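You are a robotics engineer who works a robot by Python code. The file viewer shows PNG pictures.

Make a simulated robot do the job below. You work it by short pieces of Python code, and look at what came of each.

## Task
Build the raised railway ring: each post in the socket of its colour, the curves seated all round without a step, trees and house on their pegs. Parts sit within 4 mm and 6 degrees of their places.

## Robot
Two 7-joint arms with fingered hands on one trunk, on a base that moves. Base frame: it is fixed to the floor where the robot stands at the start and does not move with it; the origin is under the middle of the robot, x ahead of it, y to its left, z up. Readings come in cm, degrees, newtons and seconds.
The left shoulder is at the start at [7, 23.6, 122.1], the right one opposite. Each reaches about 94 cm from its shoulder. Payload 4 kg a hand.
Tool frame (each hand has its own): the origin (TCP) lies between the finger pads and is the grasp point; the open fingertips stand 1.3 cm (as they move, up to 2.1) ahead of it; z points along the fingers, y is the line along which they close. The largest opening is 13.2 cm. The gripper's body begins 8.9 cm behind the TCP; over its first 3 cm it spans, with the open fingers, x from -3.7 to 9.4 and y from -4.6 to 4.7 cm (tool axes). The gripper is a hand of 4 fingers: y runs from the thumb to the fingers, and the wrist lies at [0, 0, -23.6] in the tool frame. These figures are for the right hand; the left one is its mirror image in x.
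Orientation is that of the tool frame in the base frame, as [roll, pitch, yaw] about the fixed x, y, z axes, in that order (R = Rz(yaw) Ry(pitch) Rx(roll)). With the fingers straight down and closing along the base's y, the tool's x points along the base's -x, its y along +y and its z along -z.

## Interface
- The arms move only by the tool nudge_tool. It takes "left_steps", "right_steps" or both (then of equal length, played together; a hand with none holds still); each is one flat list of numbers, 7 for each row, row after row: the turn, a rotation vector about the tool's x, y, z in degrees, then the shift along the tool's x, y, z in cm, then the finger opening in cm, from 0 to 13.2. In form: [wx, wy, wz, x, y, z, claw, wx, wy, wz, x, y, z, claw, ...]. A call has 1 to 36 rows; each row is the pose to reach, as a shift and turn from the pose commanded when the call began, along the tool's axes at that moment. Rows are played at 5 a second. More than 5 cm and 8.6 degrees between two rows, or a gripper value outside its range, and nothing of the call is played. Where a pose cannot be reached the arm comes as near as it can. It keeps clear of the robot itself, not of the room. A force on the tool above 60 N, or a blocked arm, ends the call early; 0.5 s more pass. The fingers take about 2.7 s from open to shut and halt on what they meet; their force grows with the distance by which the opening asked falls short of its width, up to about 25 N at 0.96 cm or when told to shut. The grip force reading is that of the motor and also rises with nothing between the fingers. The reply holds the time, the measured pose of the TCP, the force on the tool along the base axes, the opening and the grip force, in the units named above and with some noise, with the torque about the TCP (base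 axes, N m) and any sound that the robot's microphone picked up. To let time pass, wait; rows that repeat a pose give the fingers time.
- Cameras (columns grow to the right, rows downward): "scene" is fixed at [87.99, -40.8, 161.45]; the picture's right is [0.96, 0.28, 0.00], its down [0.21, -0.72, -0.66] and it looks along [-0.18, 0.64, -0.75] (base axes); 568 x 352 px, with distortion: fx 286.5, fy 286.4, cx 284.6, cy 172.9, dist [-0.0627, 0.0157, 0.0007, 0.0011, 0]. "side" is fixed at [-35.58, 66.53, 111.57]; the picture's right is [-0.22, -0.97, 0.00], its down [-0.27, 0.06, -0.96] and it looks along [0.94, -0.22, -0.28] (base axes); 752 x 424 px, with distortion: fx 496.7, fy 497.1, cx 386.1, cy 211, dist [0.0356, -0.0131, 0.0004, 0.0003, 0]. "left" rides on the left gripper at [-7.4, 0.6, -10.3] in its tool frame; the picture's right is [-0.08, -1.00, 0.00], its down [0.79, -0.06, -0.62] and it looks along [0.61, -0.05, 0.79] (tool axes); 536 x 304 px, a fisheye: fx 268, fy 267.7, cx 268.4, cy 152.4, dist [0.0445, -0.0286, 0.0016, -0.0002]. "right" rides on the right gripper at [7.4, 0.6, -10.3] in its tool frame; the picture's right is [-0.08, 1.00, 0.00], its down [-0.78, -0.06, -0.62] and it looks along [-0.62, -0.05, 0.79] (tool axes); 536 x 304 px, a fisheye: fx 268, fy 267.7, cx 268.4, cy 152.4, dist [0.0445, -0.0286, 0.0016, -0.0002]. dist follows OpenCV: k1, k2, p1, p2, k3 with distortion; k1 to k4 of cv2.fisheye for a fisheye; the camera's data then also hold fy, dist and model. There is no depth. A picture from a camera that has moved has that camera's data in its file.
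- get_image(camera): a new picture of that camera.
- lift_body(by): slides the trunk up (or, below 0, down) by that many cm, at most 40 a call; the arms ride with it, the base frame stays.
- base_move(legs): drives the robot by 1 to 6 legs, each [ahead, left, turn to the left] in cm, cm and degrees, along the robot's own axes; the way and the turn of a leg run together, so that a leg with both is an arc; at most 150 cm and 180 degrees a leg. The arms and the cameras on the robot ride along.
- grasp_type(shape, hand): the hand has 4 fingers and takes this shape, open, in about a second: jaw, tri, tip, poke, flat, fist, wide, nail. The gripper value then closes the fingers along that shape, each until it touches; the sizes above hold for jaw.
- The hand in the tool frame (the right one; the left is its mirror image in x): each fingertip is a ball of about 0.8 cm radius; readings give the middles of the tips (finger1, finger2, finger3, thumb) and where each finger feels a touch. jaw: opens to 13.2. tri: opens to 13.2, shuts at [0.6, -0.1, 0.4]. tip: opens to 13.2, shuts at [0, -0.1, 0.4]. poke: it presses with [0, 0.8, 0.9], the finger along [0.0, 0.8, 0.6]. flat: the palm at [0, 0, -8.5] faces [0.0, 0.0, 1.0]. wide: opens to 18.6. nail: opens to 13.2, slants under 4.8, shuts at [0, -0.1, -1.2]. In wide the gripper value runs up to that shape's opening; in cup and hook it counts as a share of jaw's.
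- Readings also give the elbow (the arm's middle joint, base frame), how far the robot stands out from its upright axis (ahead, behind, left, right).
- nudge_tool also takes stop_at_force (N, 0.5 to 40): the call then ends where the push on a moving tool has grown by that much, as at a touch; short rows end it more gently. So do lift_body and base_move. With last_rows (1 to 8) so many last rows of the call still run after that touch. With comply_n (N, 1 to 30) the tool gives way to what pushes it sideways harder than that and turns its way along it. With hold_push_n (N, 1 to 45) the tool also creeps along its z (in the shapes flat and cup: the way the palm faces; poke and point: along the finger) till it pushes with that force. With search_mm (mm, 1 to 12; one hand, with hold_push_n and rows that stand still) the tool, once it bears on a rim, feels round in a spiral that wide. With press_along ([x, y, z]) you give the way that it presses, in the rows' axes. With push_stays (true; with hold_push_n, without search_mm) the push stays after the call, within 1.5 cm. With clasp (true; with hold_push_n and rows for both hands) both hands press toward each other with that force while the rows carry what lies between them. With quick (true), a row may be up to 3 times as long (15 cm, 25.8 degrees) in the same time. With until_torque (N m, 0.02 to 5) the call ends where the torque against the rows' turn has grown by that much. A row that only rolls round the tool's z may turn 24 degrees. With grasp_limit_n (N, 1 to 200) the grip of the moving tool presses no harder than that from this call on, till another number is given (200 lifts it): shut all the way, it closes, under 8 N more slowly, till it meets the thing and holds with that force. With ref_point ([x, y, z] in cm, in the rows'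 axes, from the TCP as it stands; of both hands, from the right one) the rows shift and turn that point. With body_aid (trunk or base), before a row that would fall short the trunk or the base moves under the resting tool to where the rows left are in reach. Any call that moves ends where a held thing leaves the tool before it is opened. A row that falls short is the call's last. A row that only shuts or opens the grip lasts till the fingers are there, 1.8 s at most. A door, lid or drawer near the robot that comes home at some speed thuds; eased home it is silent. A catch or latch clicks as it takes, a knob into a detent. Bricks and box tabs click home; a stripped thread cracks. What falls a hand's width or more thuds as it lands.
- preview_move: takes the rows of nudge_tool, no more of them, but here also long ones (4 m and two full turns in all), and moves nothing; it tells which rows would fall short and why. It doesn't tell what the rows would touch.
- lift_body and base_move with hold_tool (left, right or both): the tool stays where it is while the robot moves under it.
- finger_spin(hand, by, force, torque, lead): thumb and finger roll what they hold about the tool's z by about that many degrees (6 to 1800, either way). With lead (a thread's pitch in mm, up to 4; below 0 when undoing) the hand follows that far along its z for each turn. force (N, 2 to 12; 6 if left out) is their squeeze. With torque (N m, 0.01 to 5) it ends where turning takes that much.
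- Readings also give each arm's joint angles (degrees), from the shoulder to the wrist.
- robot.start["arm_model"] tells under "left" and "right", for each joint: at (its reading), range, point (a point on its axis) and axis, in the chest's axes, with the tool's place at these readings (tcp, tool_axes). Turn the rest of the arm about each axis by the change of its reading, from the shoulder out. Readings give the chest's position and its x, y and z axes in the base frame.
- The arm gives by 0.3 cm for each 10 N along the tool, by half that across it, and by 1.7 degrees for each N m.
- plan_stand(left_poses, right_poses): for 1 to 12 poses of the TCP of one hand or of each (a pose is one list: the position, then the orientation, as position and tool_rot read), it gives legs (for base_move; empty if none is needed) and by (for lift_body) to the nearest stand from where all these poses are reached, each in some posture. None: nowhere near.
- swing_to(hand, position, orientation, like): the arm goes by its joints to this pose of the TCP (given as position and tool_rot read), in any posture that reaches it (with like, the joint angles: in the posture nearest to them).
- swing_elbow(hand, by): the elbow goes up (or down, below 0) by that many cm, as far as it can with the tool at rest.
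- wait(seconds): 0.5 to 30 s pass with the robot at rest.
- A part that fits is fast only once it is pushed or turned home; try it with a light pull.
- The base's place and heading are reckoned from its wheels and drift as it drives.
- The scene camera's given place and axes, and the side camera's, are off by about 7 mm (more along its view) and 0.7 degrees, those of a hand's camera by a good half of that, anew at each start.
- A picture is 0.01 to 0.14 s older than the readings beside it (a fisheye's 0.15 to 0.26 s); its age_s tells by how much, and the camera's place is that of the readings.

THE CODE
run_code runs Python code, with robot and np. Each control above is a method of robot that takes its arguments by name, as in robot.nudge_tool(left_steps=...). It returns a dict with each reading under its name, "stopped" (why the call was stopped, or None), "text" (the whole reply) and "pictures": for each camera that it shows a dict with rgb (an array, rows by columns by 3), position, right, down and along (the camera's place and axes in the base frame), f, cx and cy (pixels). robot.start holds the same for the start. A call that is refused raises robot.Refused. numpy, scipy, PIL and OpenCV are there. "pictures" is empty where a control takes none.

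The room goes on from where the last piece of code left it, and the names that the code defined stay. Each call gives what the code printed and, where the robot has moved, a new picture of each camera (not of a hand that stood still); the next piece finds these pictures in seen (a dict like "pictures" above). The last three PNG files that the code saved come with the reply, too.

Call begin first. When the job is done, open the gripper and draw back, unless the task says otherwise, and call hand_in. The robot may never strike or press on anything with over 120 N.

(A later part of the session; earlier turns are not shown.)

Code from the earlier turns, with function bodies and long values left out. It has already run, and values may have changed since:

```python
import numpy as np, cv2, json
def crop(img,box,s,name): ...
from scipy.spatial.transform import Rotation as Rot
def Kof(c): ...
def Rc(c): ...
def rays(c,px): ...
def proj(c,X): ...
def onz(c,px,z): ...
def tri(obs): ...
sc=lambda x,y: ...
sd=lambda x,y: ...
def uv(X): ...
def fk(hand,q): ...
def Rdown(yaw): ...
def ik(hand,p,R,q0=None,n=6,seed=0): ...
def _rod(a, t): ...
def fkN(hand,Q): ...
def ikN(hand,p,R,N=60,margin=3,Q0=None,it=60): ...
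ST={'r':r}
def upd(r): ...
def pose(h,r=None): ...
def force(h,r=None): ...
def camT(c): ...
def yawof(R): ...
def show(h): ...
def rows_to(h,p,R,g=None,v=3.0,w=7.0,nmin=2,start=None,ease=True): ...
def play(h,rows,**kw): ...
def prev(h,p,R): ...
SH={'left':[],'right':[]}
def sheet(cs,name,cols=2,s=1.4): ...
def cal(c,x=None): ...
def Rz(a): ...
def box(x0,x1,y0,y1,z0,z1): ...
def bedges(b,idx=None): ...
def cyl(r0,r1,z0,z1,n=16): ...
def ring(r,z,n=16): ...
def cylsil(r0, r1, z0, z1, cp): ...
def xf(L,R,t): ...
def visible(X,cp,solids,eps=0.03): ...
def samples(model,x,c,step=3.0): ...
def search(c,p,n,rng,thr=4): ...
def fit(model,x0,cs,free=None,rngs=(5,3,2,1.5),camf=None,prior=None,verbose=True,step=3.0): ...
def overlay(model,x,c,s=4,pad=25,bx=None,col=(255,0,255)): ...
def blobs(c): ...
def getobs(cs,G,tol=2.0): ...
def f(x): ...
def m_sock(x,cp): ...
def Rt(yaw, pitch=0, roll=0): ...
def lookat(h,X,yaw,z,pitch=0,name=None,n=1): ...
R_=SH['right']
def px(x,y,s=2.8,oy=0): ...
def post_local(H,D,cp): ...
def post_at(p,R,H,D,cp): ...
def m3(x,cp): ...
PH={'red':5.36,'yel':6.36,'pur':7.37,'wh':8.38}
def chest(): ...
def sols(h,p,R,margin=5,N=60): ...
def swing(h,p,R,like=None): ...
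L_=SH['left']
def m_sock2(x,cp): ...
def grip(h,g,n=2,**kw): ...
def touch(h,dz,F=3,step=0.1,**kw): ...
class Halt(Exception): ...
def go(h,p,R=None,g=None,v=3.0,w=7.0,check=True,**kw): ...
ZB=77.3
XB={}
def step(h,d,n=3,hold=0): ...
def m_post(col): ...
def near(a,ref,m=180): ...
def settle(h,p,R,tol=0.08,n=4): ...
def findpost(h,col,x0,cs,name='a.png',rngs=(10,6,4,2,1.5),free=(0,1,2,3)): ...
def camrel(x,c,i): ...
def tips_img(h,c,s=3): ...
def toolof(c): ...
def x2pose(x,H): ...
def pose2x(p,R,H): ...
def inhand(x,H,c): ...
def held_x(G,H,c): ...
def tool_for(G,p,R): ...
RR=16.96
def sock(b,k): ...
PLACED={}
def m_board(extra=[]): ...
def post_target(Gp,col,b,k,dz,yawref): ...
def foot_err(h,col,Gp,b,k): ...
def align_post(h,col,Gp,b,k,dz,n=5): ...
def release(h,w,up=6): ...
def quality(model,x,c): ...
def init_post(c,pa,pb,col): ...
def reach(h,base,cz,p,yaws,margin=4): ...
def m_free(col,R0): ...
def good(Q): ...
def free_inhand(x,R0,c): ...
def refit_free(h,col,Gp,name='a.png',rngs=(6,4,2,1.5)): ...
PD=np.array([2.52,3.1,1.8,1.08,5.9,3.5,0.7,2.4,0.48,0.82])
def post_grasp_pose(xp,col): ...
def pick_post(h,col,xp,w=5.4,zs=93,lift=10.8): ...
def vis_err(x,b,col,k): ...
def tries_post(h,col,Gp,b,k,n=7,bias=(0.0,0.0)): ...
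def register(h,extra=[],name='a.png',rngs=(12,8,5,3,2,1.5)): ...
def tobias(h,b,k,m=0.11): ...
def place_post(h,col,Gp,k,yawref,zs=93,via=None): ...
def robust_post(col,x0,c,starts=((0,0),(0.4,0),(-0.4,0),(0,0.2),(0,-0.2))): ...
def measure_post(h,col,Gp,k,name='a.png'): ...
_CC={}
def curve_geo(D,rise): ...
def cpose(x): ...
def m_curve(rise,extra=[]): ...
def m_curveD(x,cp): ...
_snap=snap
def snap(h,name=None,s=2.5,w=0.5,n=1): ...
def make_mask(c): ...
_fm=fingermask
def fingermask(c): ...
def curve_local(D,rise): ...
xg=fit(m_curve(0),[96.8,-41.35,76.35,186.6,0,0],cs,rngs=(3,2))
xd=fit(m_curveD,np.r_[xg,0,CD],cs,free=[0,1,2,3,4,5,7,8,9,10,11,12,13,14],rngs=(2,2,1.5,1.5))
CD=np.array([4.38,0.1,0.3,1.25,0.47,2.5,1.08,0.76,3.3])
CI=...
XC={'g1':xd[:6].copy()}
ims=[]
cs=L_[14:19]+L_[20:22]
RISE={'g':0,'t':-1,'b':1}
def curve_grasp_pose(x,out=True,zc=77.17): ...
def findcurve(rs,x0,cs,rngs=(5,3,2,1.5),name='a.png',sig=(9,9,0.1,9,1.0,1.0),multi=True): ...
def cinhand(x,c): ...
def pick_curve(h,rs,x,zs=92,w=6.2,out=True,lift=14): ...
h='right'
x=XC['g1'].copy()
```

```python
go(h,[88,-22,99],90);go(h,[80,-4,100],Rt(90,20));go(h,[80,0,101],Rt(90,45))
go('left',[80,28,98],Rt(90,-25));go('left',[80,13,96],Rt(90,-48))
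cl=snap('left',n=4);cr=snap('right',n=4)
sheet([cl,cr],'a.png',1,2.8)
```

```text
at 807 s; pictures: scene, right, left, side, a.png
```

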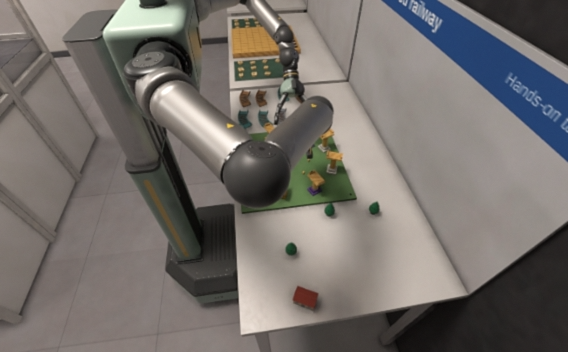

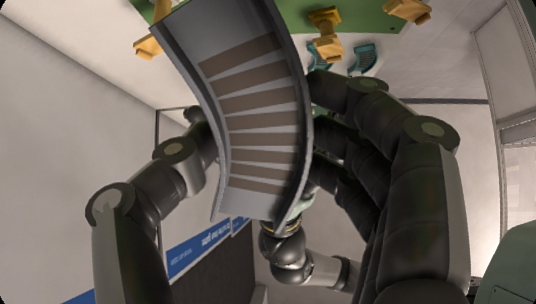

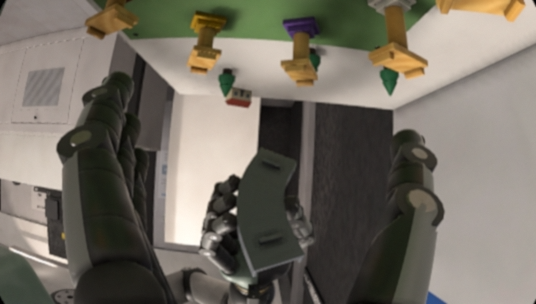

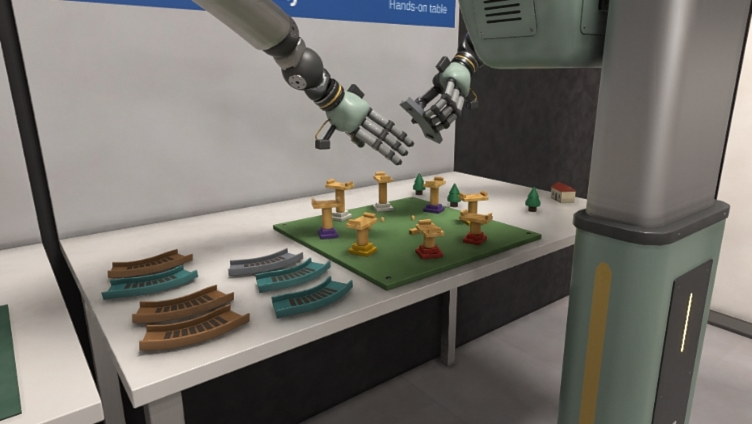

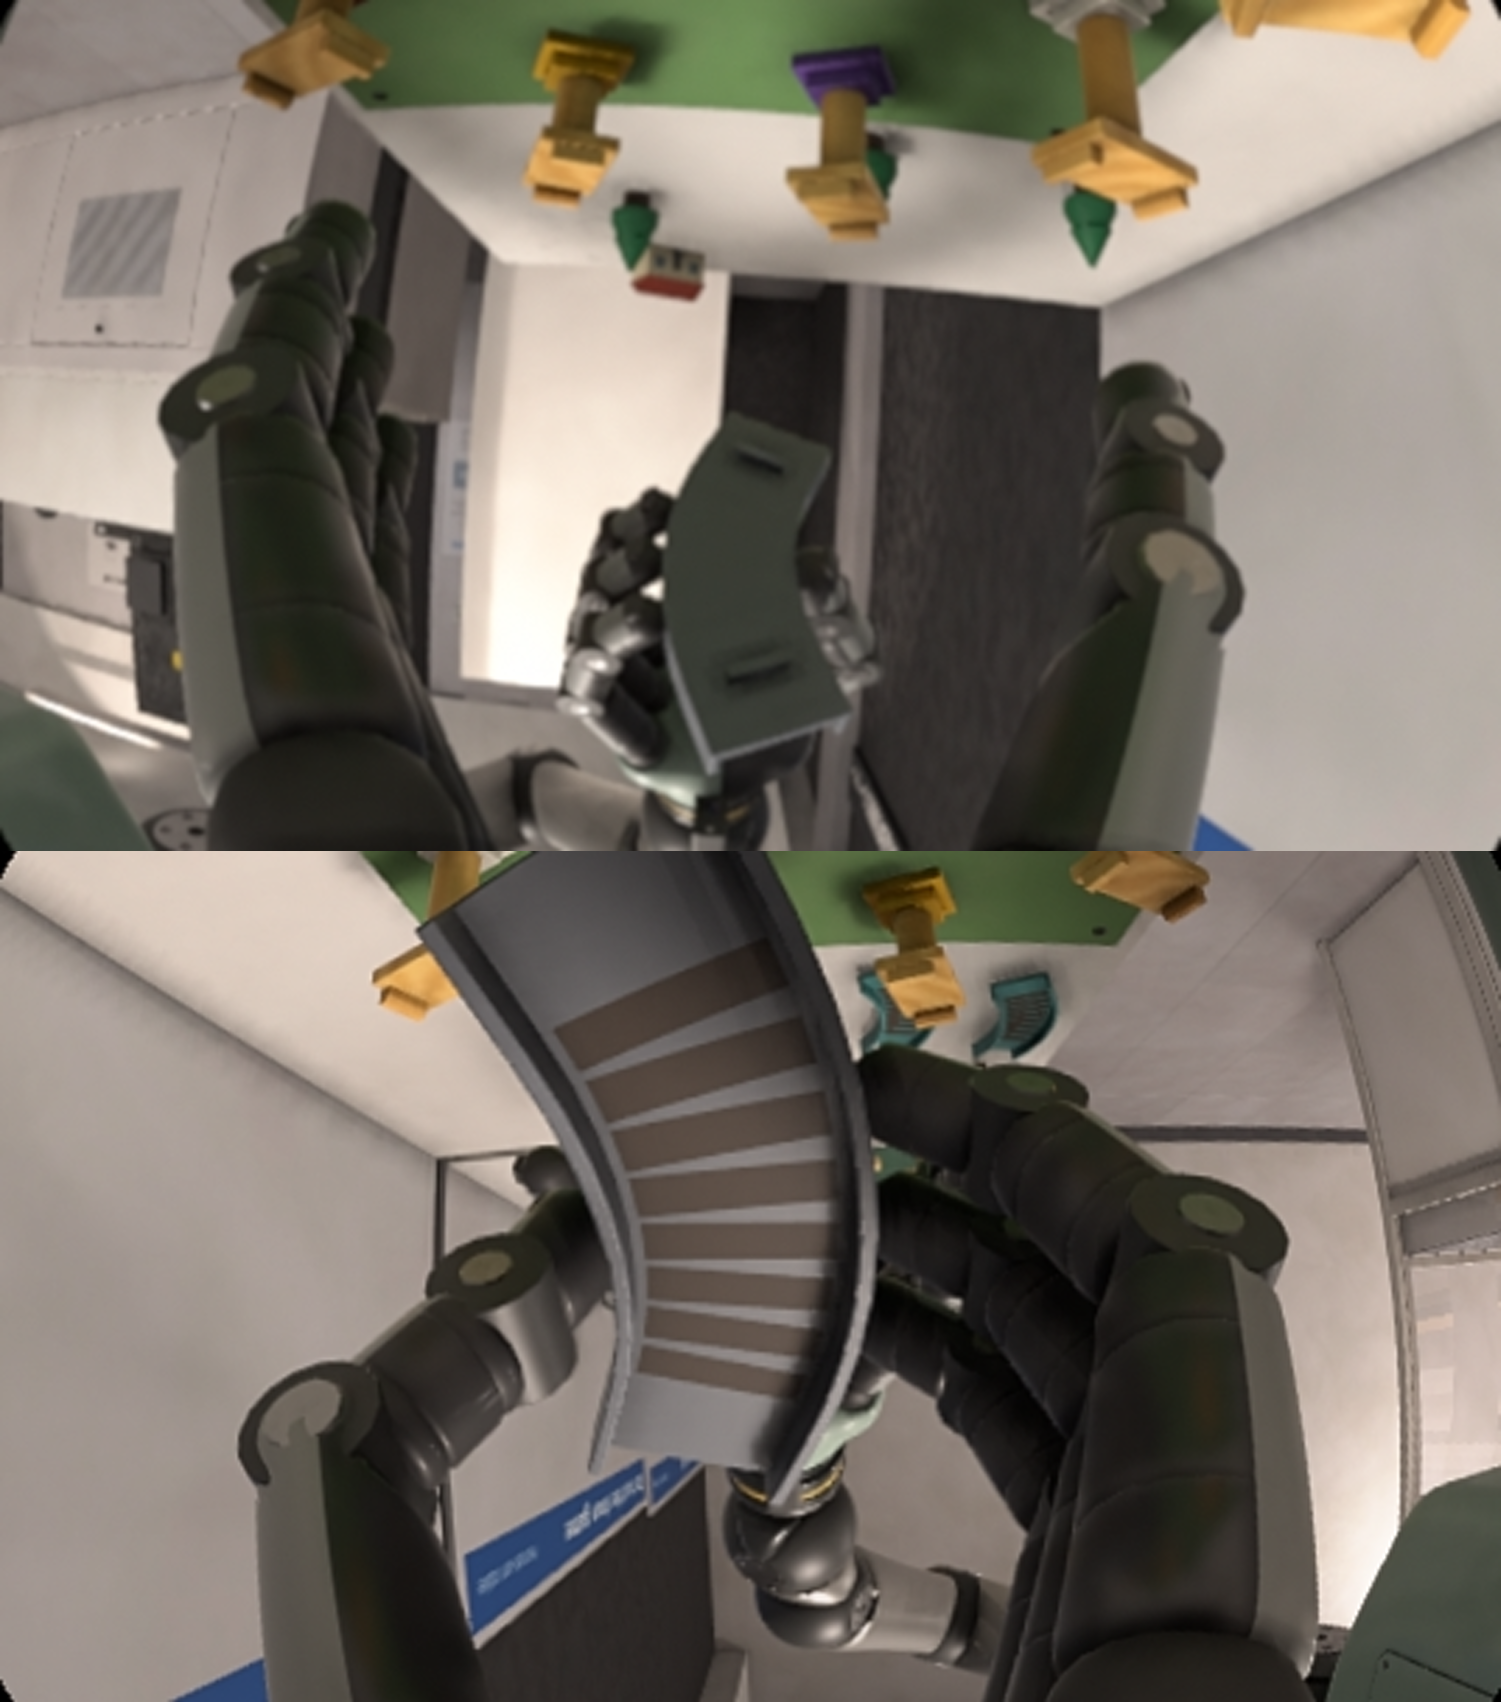

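```python
def m_cfree(rs,R0,withD=False):
    def m(x,cp):
        E,S=curve_geo(x[6:] if withD else CD,rs);R=Rot.from_rotvec(x[3:6],degrees=True).as_matrix()@R0
        return list(E@R.T+x[:3]),list(S@R.T+x[:3])
    return m
p_,R_g=curve_grasp_pose([0,0,76.35,0,0,0]);G0=(R_g.T@(np.array([0,0,76.35])-p_),R_g.T);print(G0[0])
tp,tR=toolof(cr);R1=tR@G0[1]
for dz in (0,0.2):
  for dt in (0,0.3,-0.3):
    x=fit(m_cfree(0,R1),np.r_[tp+tR@(G0[0]+[dt,0,dz]),0,0,0],[cr],rngs=(8,5,3,2,1.5),verbose=False);print(dz,dt,tR.T@(x[:3]-tp),R1.T@x[3:],quality(m_cfree(0,R1),x,cr))
    if dz==0 and dt==0: xa=x
xa2=fit(m_cfree(0,R1,True),np.r_[xa,CD],[cr],free=[0,1,2,3,4,5,6,8,9,10,11,12,13],rngs=(3,2,1.5));print(tR.T@(xa2[:3]-tp),R1.T@xa2[3:6],xa2[6:])
cl2=dict(cl);cl2['fm3']=cl['fm3']*False
xl2=fit(m_cfree(0,R1),xa,[cl2],rngs=(4,3,2));print(tR.T@(xl2[:3]-tp),R1.T@xl2[3:6])
sheet([overlay(m_cfree(0,R1,True),xa2,cr,s=4,bx=(130,0,350,250)),overlay(m_cfree(0,R1),xl2,cl2,s=7,bx=(220,140,320,285))],'a.png',2,1)
Rl=Rot.from_rotvec(xl2[3:6],degrees=True).as_matrix()@R1;c_=cal(cl)
for q in [(738,453),(785,470),(727,681),(790,666)]:
    d=Rl.T@rays(c_,[px(*q)])[0];o=Rl.T@(c_['position']-xl2[:3]);X=o+d*(-0.3-o[2])/d[2];a=22.5*np.sign(X[1]);print(X,Rz(-a)@(X+[RR,0,0]))
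```

```text
[ 0.   -0.6   1.25]
0 0 [ 0.18 -0.45  1.1 ] [ 0.59 -1.76  0.82] (742, 0.82)
0 0.3 [ 0.18 -0.45  1.1 ] [ 0.59 -1.76  0.82] (742, 0.82)
0 -0.3 [ 0.18 -0.47  0.82] [4.59 2.06 0.71] (745, 0.39)
0.2 0 [ 0.18 -0.45  1.1 ] [ 0.59 -1.76  0.82] (742, 0.82)
0.2 0.3 [ 0.18 -0.45  1.1 ] [ 0.58 -1.75  0.82] (742, 0.82)
0.2 -0.3 [ 0.18 -0.45  1.1 ] [ 0.59 -1.76  0.82] (742, 0.82)
n 739 med 0.33 inl 0.78
[ 0.15 -0.46  0.67] [ 0.04 -1.69  0.75] [ 4.42  0.1   0.31  0.79 -0.02  2.56  1.08  0.78  3.3 ]
n 148 med 0.35 inl 0.75
[ 0.13 -0.29  1.24] [0.18 1.45 1.24]
[ 0.48  4.45 -0.3 ] [17.81 -2.56 -0.3 ]
[-1.27  3.85 -0.3 ] [15.97 -2.44 -0.3 ]
[ 0.45 -5.05 -0.3 ] [18.02  2.   -0.3 ]
[-1.36 -4.35 -0.3 ] [16.08  1.95 -0.3 ]
at 807 s; pictures: a.png
```

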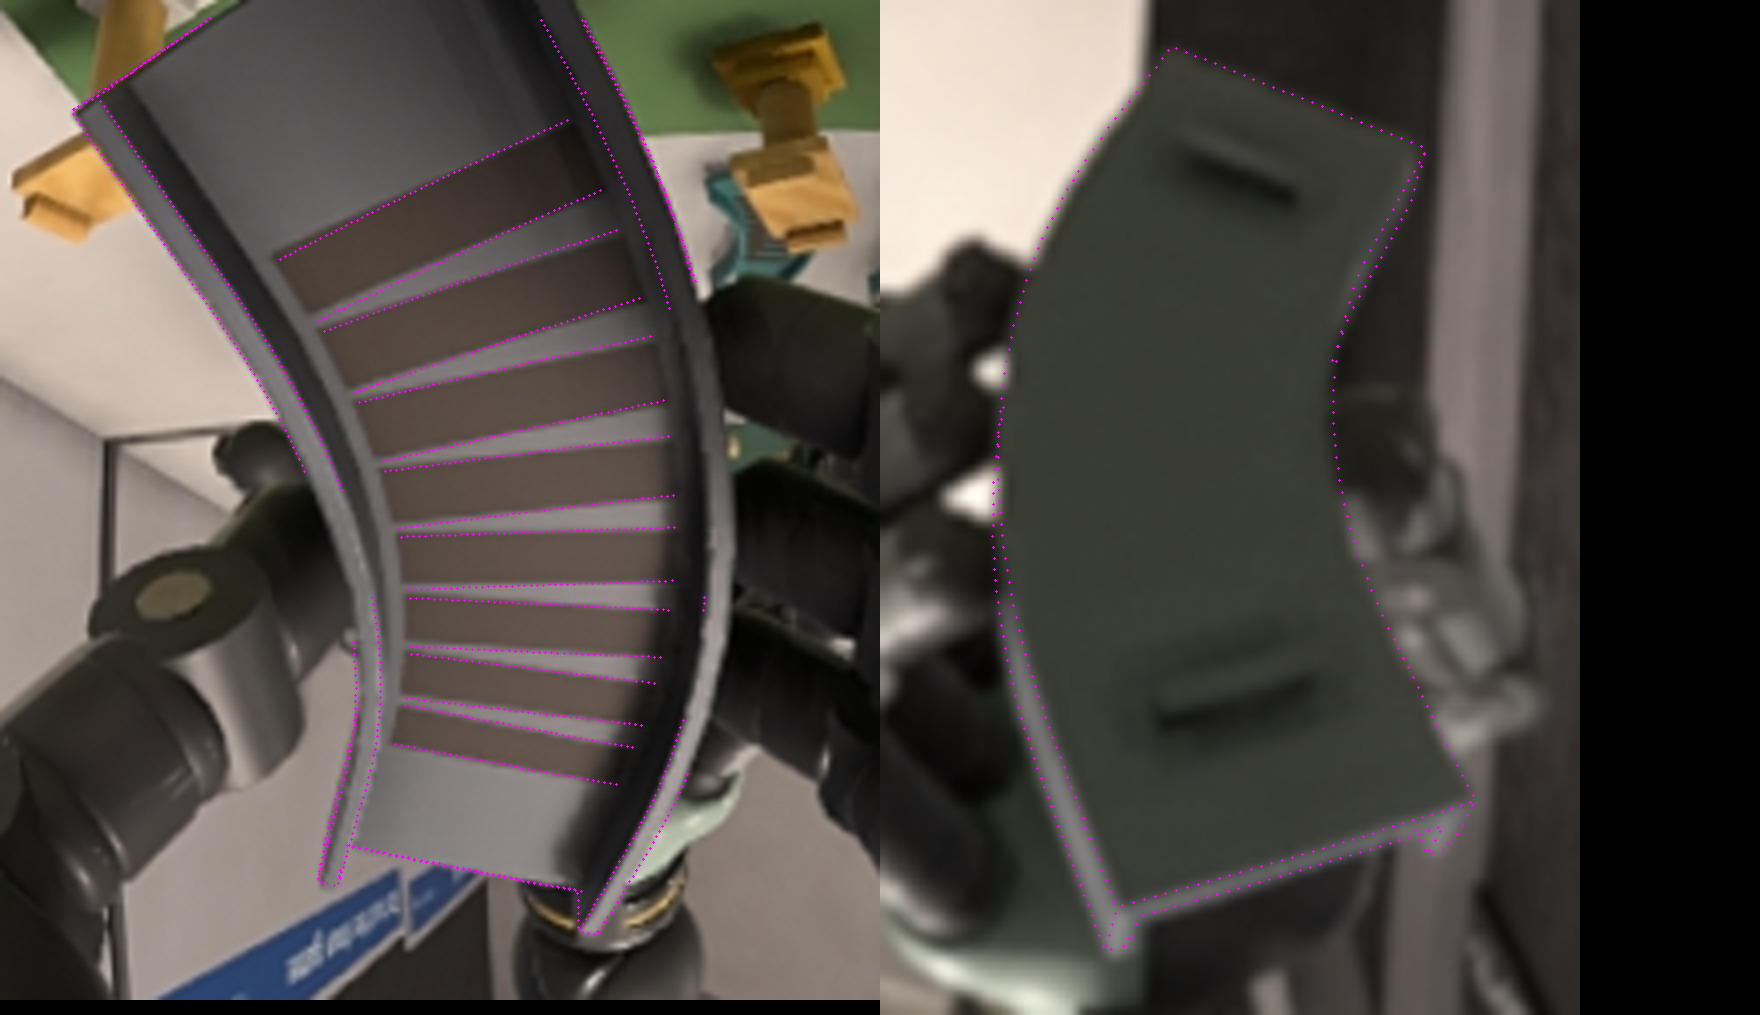

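```python
CD=np.array([4.4,0.1,0.3,1.27,0.47,2.54,1.08,0.77,3.3])
Gc=(tR.T@(xa[:3]-tp),tR.T@Rot.from_rotvec(xa[3:6],degrees=True).as_matrix()@R1)
go('left',[80,28,100],Rt(90,-25));go('left',[80,44,99],100)
go(h,[82,-2,99],70)
HK=[PH[PLACED[k]] for k in range(8)];print(HK)
SEG={}
def seg_pose(b,j):
    a=b[3]+45*(j+1);return np.array(b[:3])+Rz(a)@[RR,0,0]+[0,0,(HK[j]+HK[(j+1)%8])/2],Rz(a)
def seg_rise(j): return int(round(HK[(j+1)%8]-HK[j]))
def m_ring(extra=[],skip=None):
    def m(x,cp):
        E,S=m_board(extra)(x,cp)
        for k,cl in PLACED.items():
            p,a=sock(x,k);E=E+post_at(p,Rz(a),PH[cl],PD,cp)[0]
        for j in SEG:
            p,R=seg_pose(x,j);e,s=curve_geo(CD,seg_rise(j));S=S+list(s@R.T+p);E=E+list(e@R.T+p)
        return E,S
    return m
def refit_curve(h,rs,Gc,c,starts=None,qok=0.78):
    tp,tR=toolof(c);R1=tR@Gc[1];m=m_cfree(rs,R1);p0=tp+tR@Gc[0];best=None
    for d in starts or [(0,0,0),(0,0,-0.25),(0,0,0.25),(0.35,0,0),(-0.35,0,0),(0,0.2,0),(0,-0.2,0)]:
        x=fit(m,np.r_[p0+tR@np.array(d),0,0,0],[c],rngs=(3,2,1.5),verbose=False);q=quality(m,x,c)[1]
        if best is None or q>best[0]+0.01: best=(q,x)
        if q>qok: break
    q,x=best;G=(tR.T@(x[:3]-tp),tR.T@Rot.from_rotvec(x[3:6],degrees=True).as_matrix()@R1)
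    return G,q,R1.T@x[3:6]
def seg_err(p,R,b,j):
    s,Rs=seg_pose(b,j);return Rs.T@(p-s),Rot.from_matrix(Rs.T@R).as_rotvec(degrees=True)
def measure_curve(h,Gc,j,name='a.png'):
    c=snap(h);rs=seg_rise(j);G,q,turn=refit_curve(h,rs,Gc,c);tp,tR=toolof(c);p,R=tp+tR@G[0],tR@G[1]
    e_,s_=curve_geo(CD,rs);E=list(e_@R.T+p);S=list(s_@R.T+p);b0=XB[h][:4]
    b=fit(m_ring(S),b0,[c],rngs=(4,3,2,1.5),prior=lambda x:(x-b0)/np.array([.2,.2,.1,.1]),verbose=False)
    e,rv=seg_err(p,R,b,j)
    print('q',q,'slip',G[0]-Gc[0],turn.round(1),'| board',quality(m_ring(S),b,c),b-b0,'| err',e,'rot',rv.round(1))
    if name: sheet([overlay(lambda _,cp:(lambda a:(a[0]+E,a[1]))(m_ring(S)(b,cp)),b,c,s=3,bx=(0,0,536,304))],name,1,1)
    return G,b,e,rv
def curve_target(Gc,b,j,dz):
    s,Rs=seg_pose(b,j);return tool_for(Gc,s+[0,0,dz],Rs)
j=7;p,R=curve_target(Gc,XB[h],j,2.2);print(p,yawof(R))
go(h,[88,6,97],-20);go(h,p+[0,0,5],R);go(h,p,R,v=1.5);show(h)
Gc,b,e,rv=measure_curve(h,Gc,j)
```

```text
[8.38, 7.37, 6.36, 5.36, 5.36, 6.36, 7.37, 8.38]
[95.17  8.39 88.99] -89.85193965199036
right p [95.26  8.42 88.88] yaw -89.4 z [ 0.6 -0.9] w 3.78 gf 12.1 F [ 0.3  0.5 -0.4] q [  91.    2. -113.   66.  -69.    9.  157.]
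q 0.84 slip [-0.04 -0.05  0.08] [-0.2 -0.5  0.1] | board (403, 0.83) [ 0.03 -0.09 -0.04  0.05] | err [-0.    0.16  2.2 ] rot [-0.4 -0.5  0.4]
at 824 s; pictures: scene, right, left, side, a.png
```

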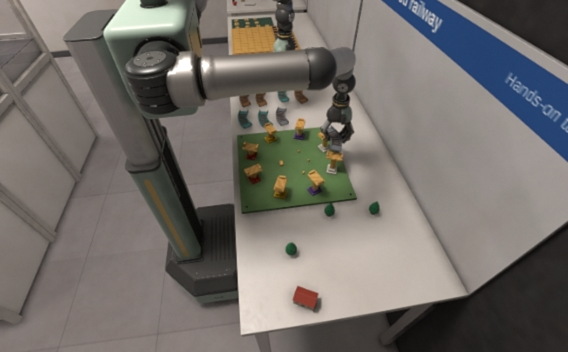

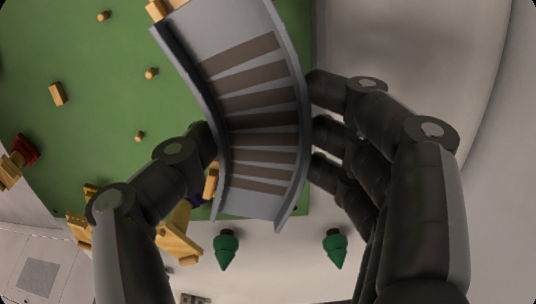

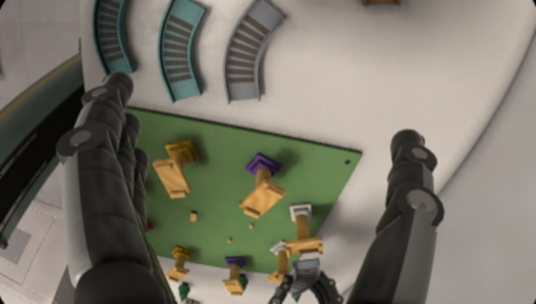

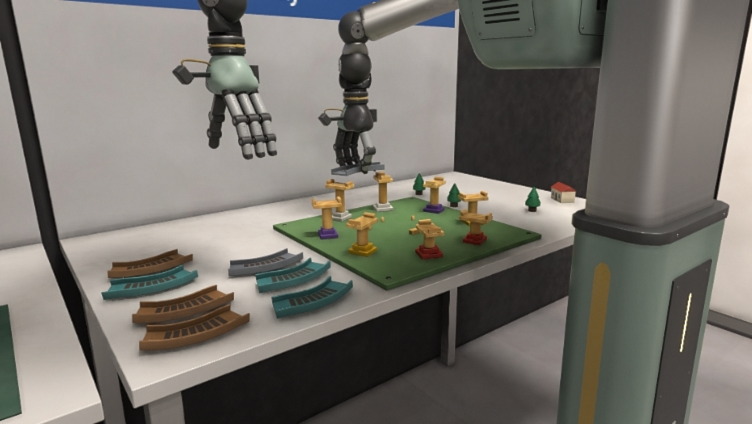

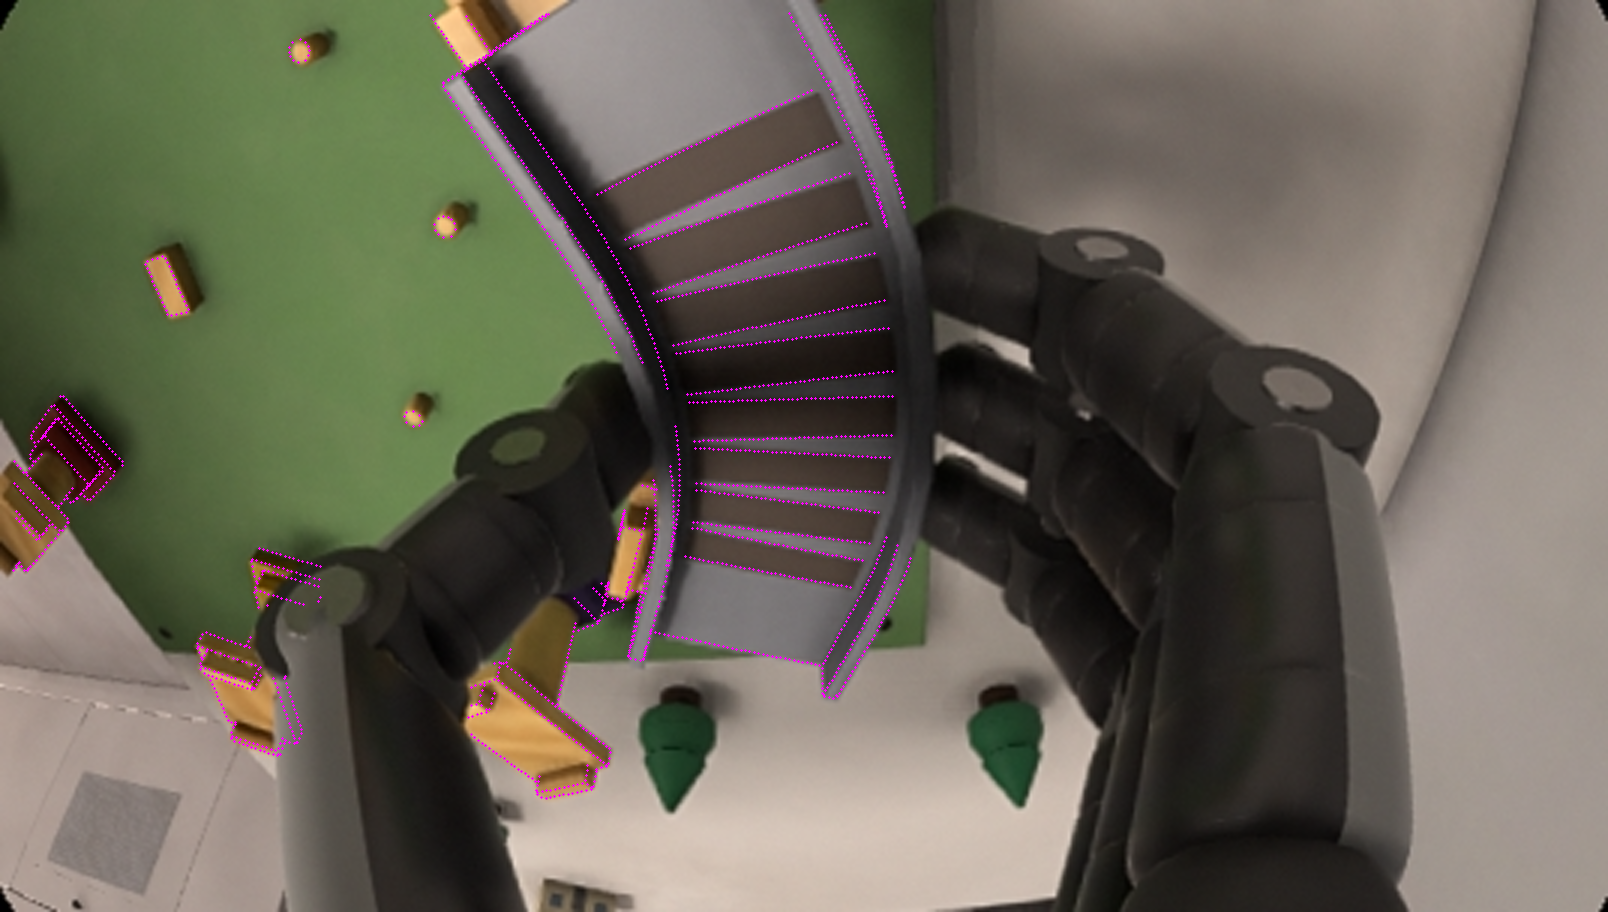

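```python
def cur_err(h,Gc,b,j):
    tp,tR=pose(h);return seg_err(tp+tR@Gc[0],tR@Gc[1],b,j)
def align_curve(h,Gc,b,j,dz,n=3):
    for i in range(n):
        p,R=curve_target(Gc,b,j,dz);e,rv=cur_err(h,Gc,b,j)
        if i and np.hypot(e[0],e[1])<0.08 and abs(e[2]-dz)<0.15 and np.abs(rv).max()<0.5: break
        q=pose(h)[0];go(h,q+(p-q)*(1 if i==0 else 0.8),R,v=0.8,check=False)
    print('aligned',*cur_err(h,Gc,b,j))
align_curve(h,Gc,b,j,1.3);Gc,b,e,rv=measure_curve(h,Gc,j,None);align_curve(h,Gc,b,j,1.1,2)
r=touch(h,1.5,F=2.5,step=0.08);Gc,b,e,rv=measure_curve(h,Gc,j);show(h);print(ST['r'][h+'_moment'])
crop(snap('side')['rgb'],(300,140,430,230),8,'b.png')
```

```text
aligned [-0.02 -0.04  1.25] [ 0.06 -0.04 -0.13]
q 0.85 slip [ 0.   -0.   -0.01] [-0.1  0.1 -0. ] | board (449, 0.81) [ 0.21 -0.19  0.   -0.09] | err [-0.01  0.27  1.39] rot [ 0.  0. -0.]
aligned [-0.01  0.04  1.05] [-0.01  0.1   0.  ]
STOPPED: stopped in row 18 (right hand): the force on the tool changed by as much as was asked; the commanded pose now lies on the row's line, as far along as the tool got
q 0.84 slip [-0.   -0.03 -0.04] [ 0.  -0.  -0.1] | board (488, 0.82) [ 0.15 -0.04  0.01 -0.19] | err [ 0.12 -0.04 -0.05] rot [ 0.1  0.1 -0.1]
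right p [95.38  8.18 86.82] yaw -90.0 z [ 0.1 -0.3] w 3.84 gf 12.1 F [ 0.  -0.4  1.1] q [  88.    2. -114.   64.  -68.    8.  155.]
[0.0, -0.03, 0.02]
at 831 s; pictures: scene, right, side, a.png, b.png
```

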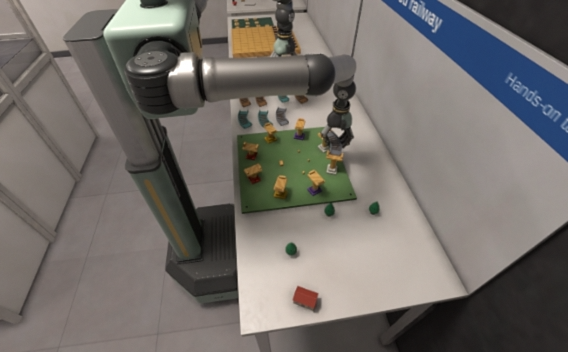

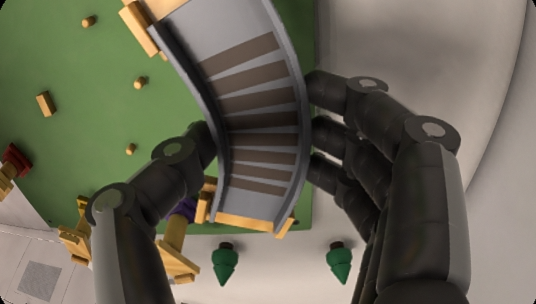

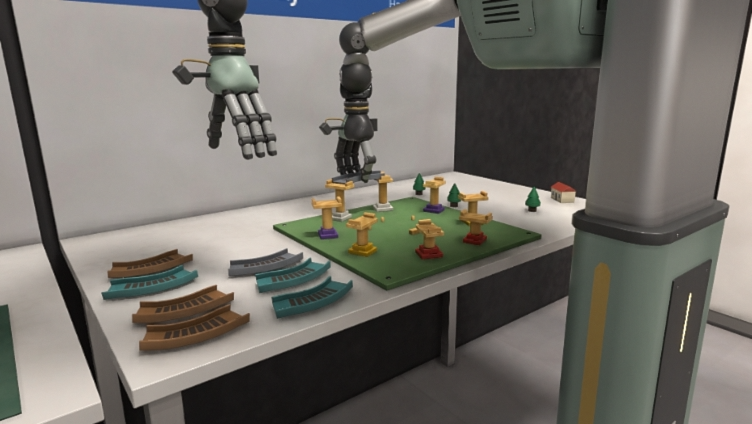

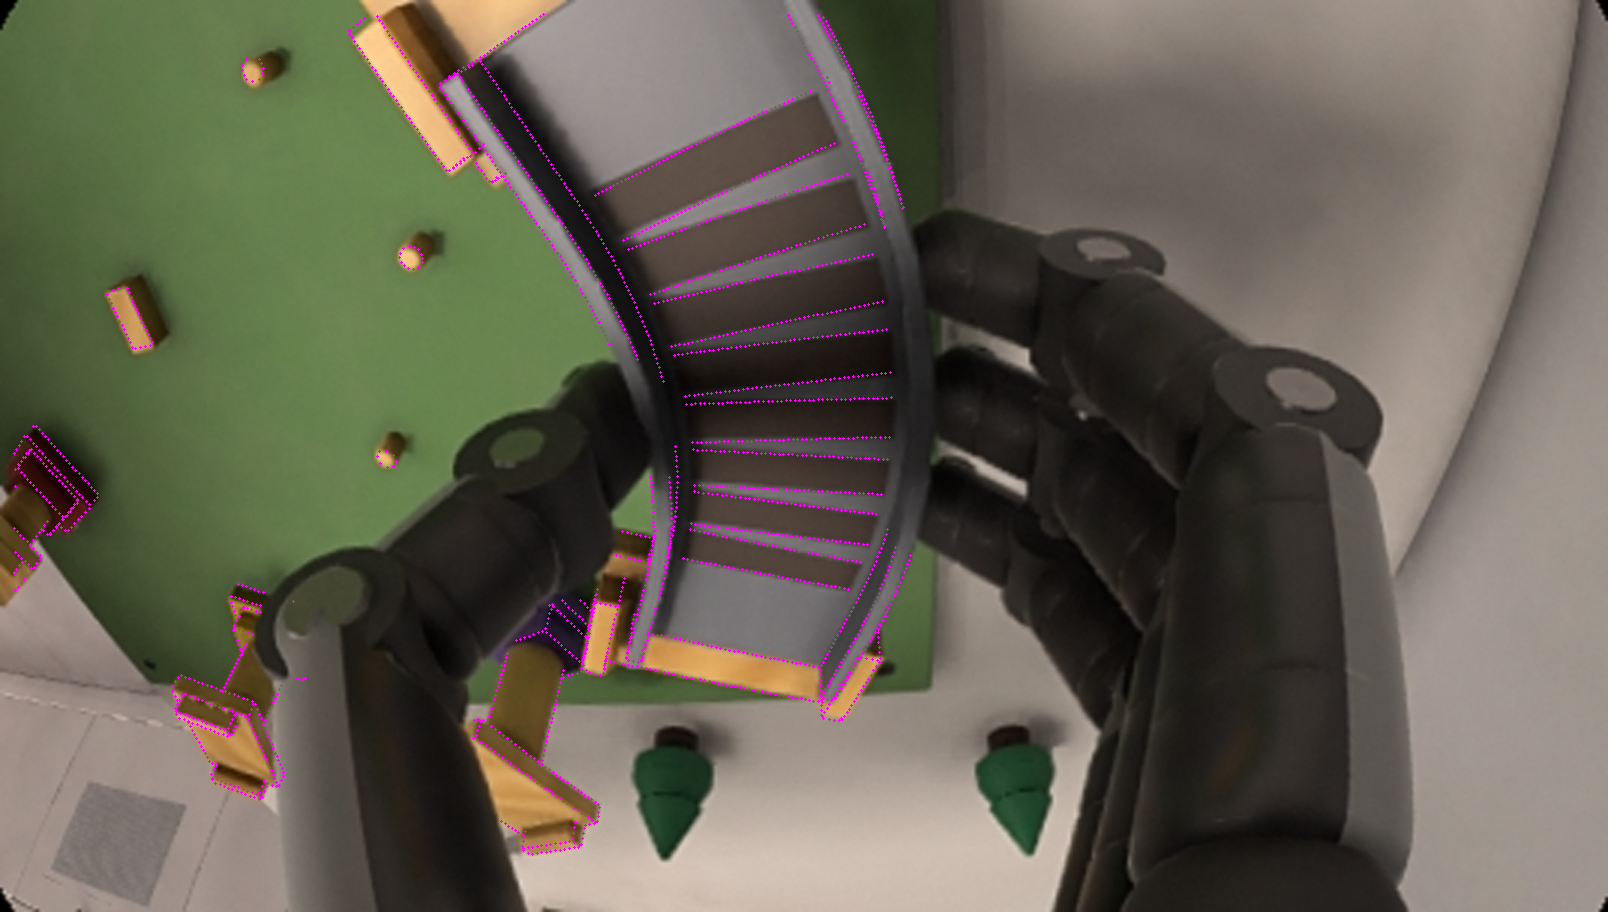

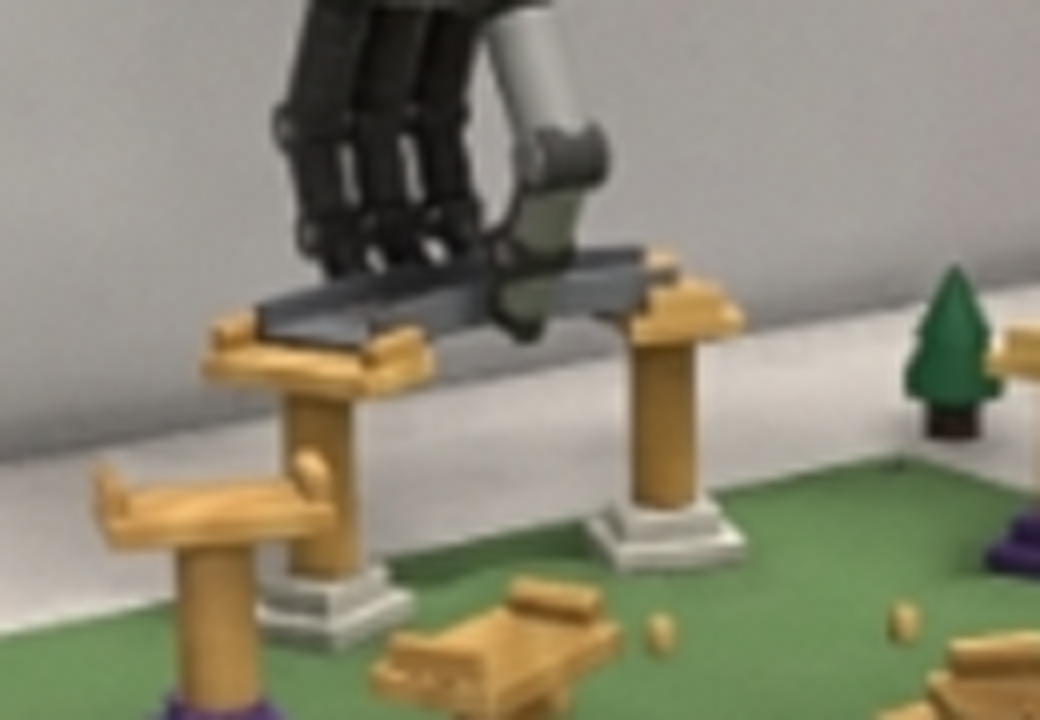

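```python
def check_seg(h,j,name='a.png',c=None):
    c=c or snap(h);b0=XB[h][:4];SEG.pop(j,None)
    p,R=seg_pose(b0,j);e_,s_=curve_geo(CD,seg_rise(j))
    b=fit(m_ring(list(s_@R.T+p)),b0,[c],rngs=(4,3,2,1.5),prior=lambda x:(x-b0)/np.array([.2,.2,.1,.1]),verbose=False)
    p,R=seg_pose(b,j);ex=m_ring()(b,c['position'])[1];m0=m_cfree(seg_rise(j),R)
    m=lambda x,cp:(lambda a:(a[0],a[1]+ex))(m0(x,cp))
    x=fit(m,np.r_[p,0,0,0],[c],rngs=(3,2,1.5),verbose=False);SEG[j]=1
    print('seg',j,quality(m,x,c),'err',R.T@(x[:3]-p),'rot',(R.T@x[3:]).round(1),'board',b-b0)
    if name: sheet([overlay(m,x,c,s=3,bx=(0,0,536,304))],name,1,1)
    return x
release(h,6.2,5);check_seg(h,j)
go(h,pose(h)[0]+[0,0,5]);go(h,[88,-10,98],0);go(h,[84,-32,98],60)
```

```text
seg 7 (620, 0.91) err [ 0.15 -0.09 -0.01] rot [ 0.1 -1.7 -0.1] board [ 0.04 -0.13 -0.07 -0.06]
at 844 s; pictures: scene, right, side, a.png
```

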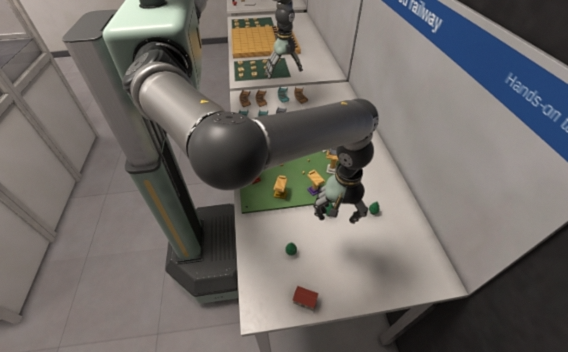

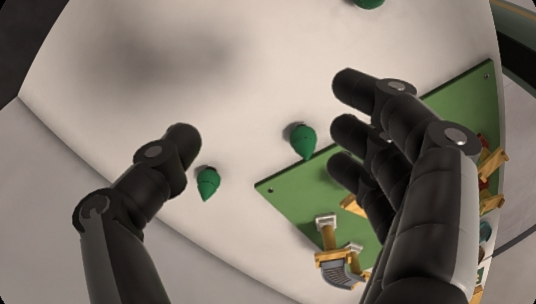

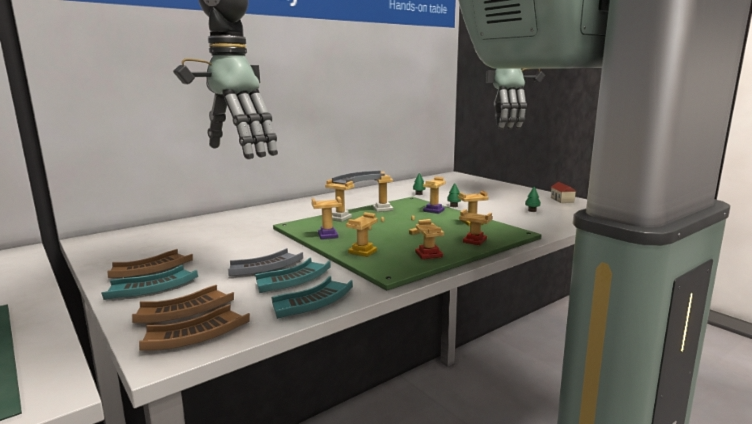

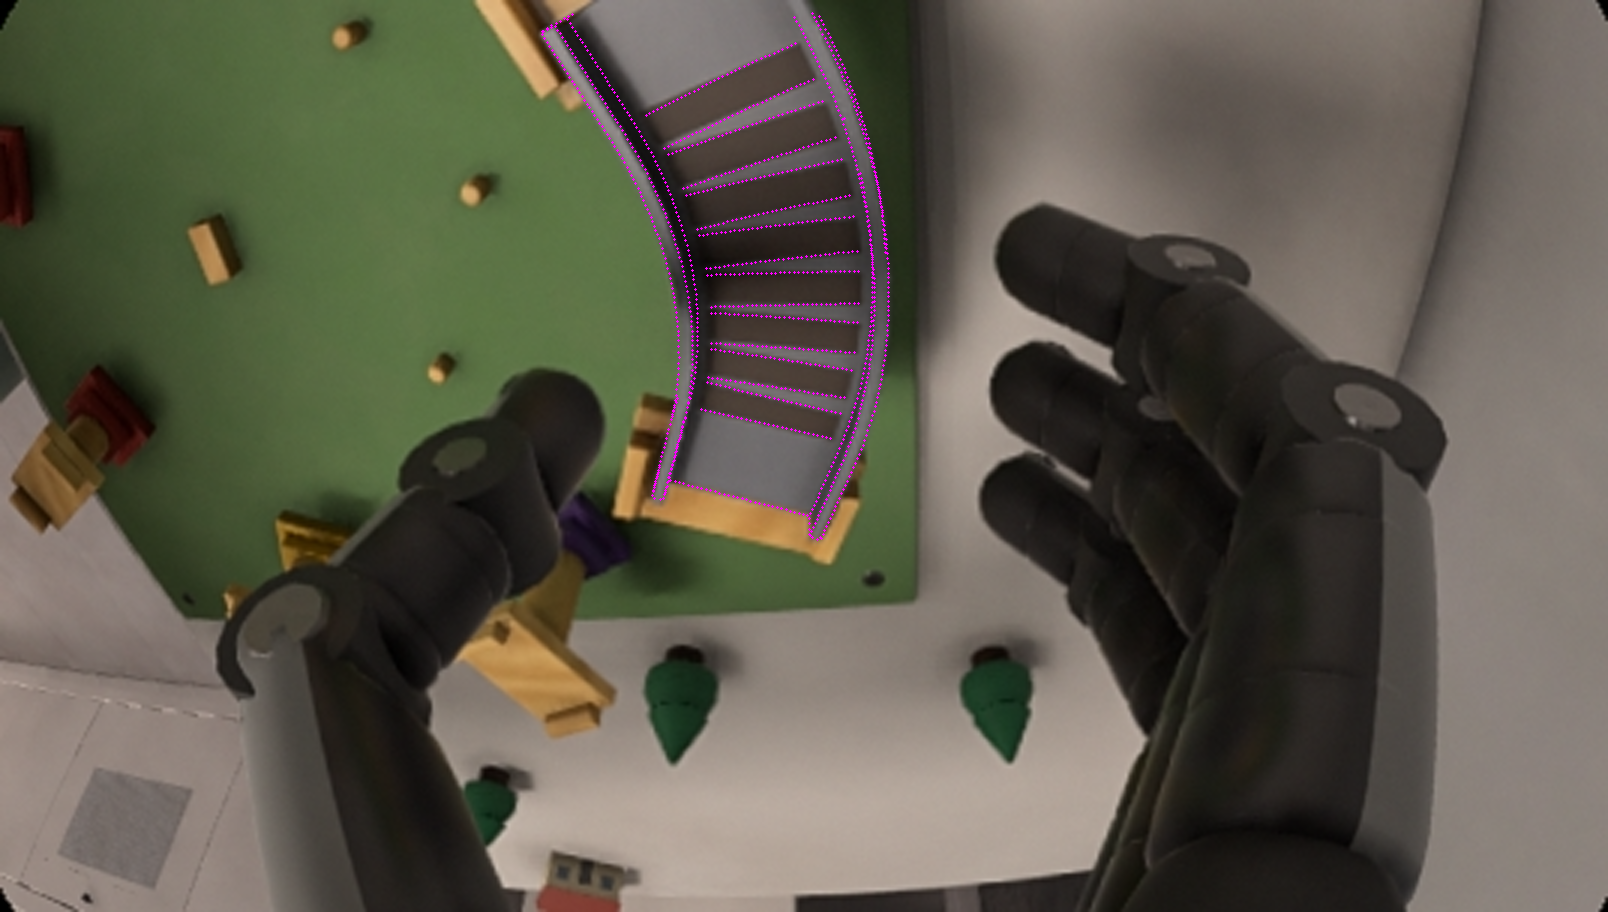

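```python
upd(robot.lift_body(by=5));upd(robot.base_move(legs=[[-3,8,0]]));upd(robot.wait(seconds=2))
print(uv(np.array(ST['r']['robot x, y, heading'])),ST['r']['chest position'])
def register(h,name='a.png',rngs=(10,7,5,3,2,1.5)):
    c=snap(h);b0=XB[h][:4].copy();m=m_ring()
    b=fit(m,b0,[c],rngs=rngs,prior=lambda x:np.array([(x[2]-ZB)/0.05]),verbose=False);print('board',b,'shift',b-b0,quality(m,b,c))
    if name: sheet([overlay(m,b,c,s=3,bx=(0,0,536,304))],name,1,1)
    return b
go('left',[76,28,98],100,g=13.2);b=register('left');d=b-XB['left'][:4]
go('left',[72,46,95],150);c1=snap('left');go('left',[76,62,93],100);c2=snap('left');show('left')
XC['b3']=None
X=onz(cal(L_[20]),[px(975,338),px(1248,368),px(996,421)],77.6);ch=X[1]-X[0];yaw=np.degrees(np.arctan2(ch[1],ch[0]))+90
XC['b3']=np.r_[(X[0]+X[1])[:2]/2-0.75*Rz(yaw)[:2,0],76.35,yaw,-6,2];XC['g2'][4:]=0
ims=[]
for n in ['t1','t2','g2','b1','b2','t3','b3']:
    x0=XC[n].copy();x0[2]=76.35
    if n=='b3': x0,_=findcurve(1,x0,[L_[20],L_[21]],rngs=(8,5,3,2),name=None)
    XC[n],q=findcurve(RISE[n[0]],x0,[c1,c2],name=None)
mall=lambda x,cp:tuple(sum((m_curve(RISE[n[0]])(XC[n],cp)[i] for n in XC if n!='g1'),[]) for i in (0,1))
sheet([overlay(mall,0,c,s=3,bx=(0,0,536,304)) for c in (c1,c2)],'b.png',1,1)
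```

```text
[[33.23 15.85]] [23.91, 28.51, 135.39]
board [77.63  8.38 77.23  0.77] shift [-0.08  0.21 -0.07  0.1 ] (1262, 0.78)
left p [75.89 61.95 92.76] yaw 100.1 z [-0.3  0.4] w 13.2 gf 0.1 F [-0.3 -0.1 -0.3] q [  99.   72. -122.  104.  -67.   -3.  -51.]
curve q 0.92 [ 59.35  40.96  76.35 185.82   5.92   3.05]
curve q 0.74 [ 69.15  39.5   76.29 185.2    6.91   3.61]
curve q 0.80 [ 77.77  41.01  76.18 177.31   0.49   0.17]
curve q 0.42 [ 60.52  59.17  76.34 177.68  -5.99   3.79]
curve q 0.64 [ 69.07  58.22  76.25 175.53  -6.22   4.01]
curve q 0.85 [ 80.93  60.13  76.39 175.64   5.91   2.47]
curve q 0.71 [ 90.09  57.73  76.69 182.22  -7.75   9.  ]
curve q 0.83 [ 89.97  58.28  76.41 182.56  -5.92   2.54]
at 859 s; pictures: scene, right, left, side, a.png, b.png
```

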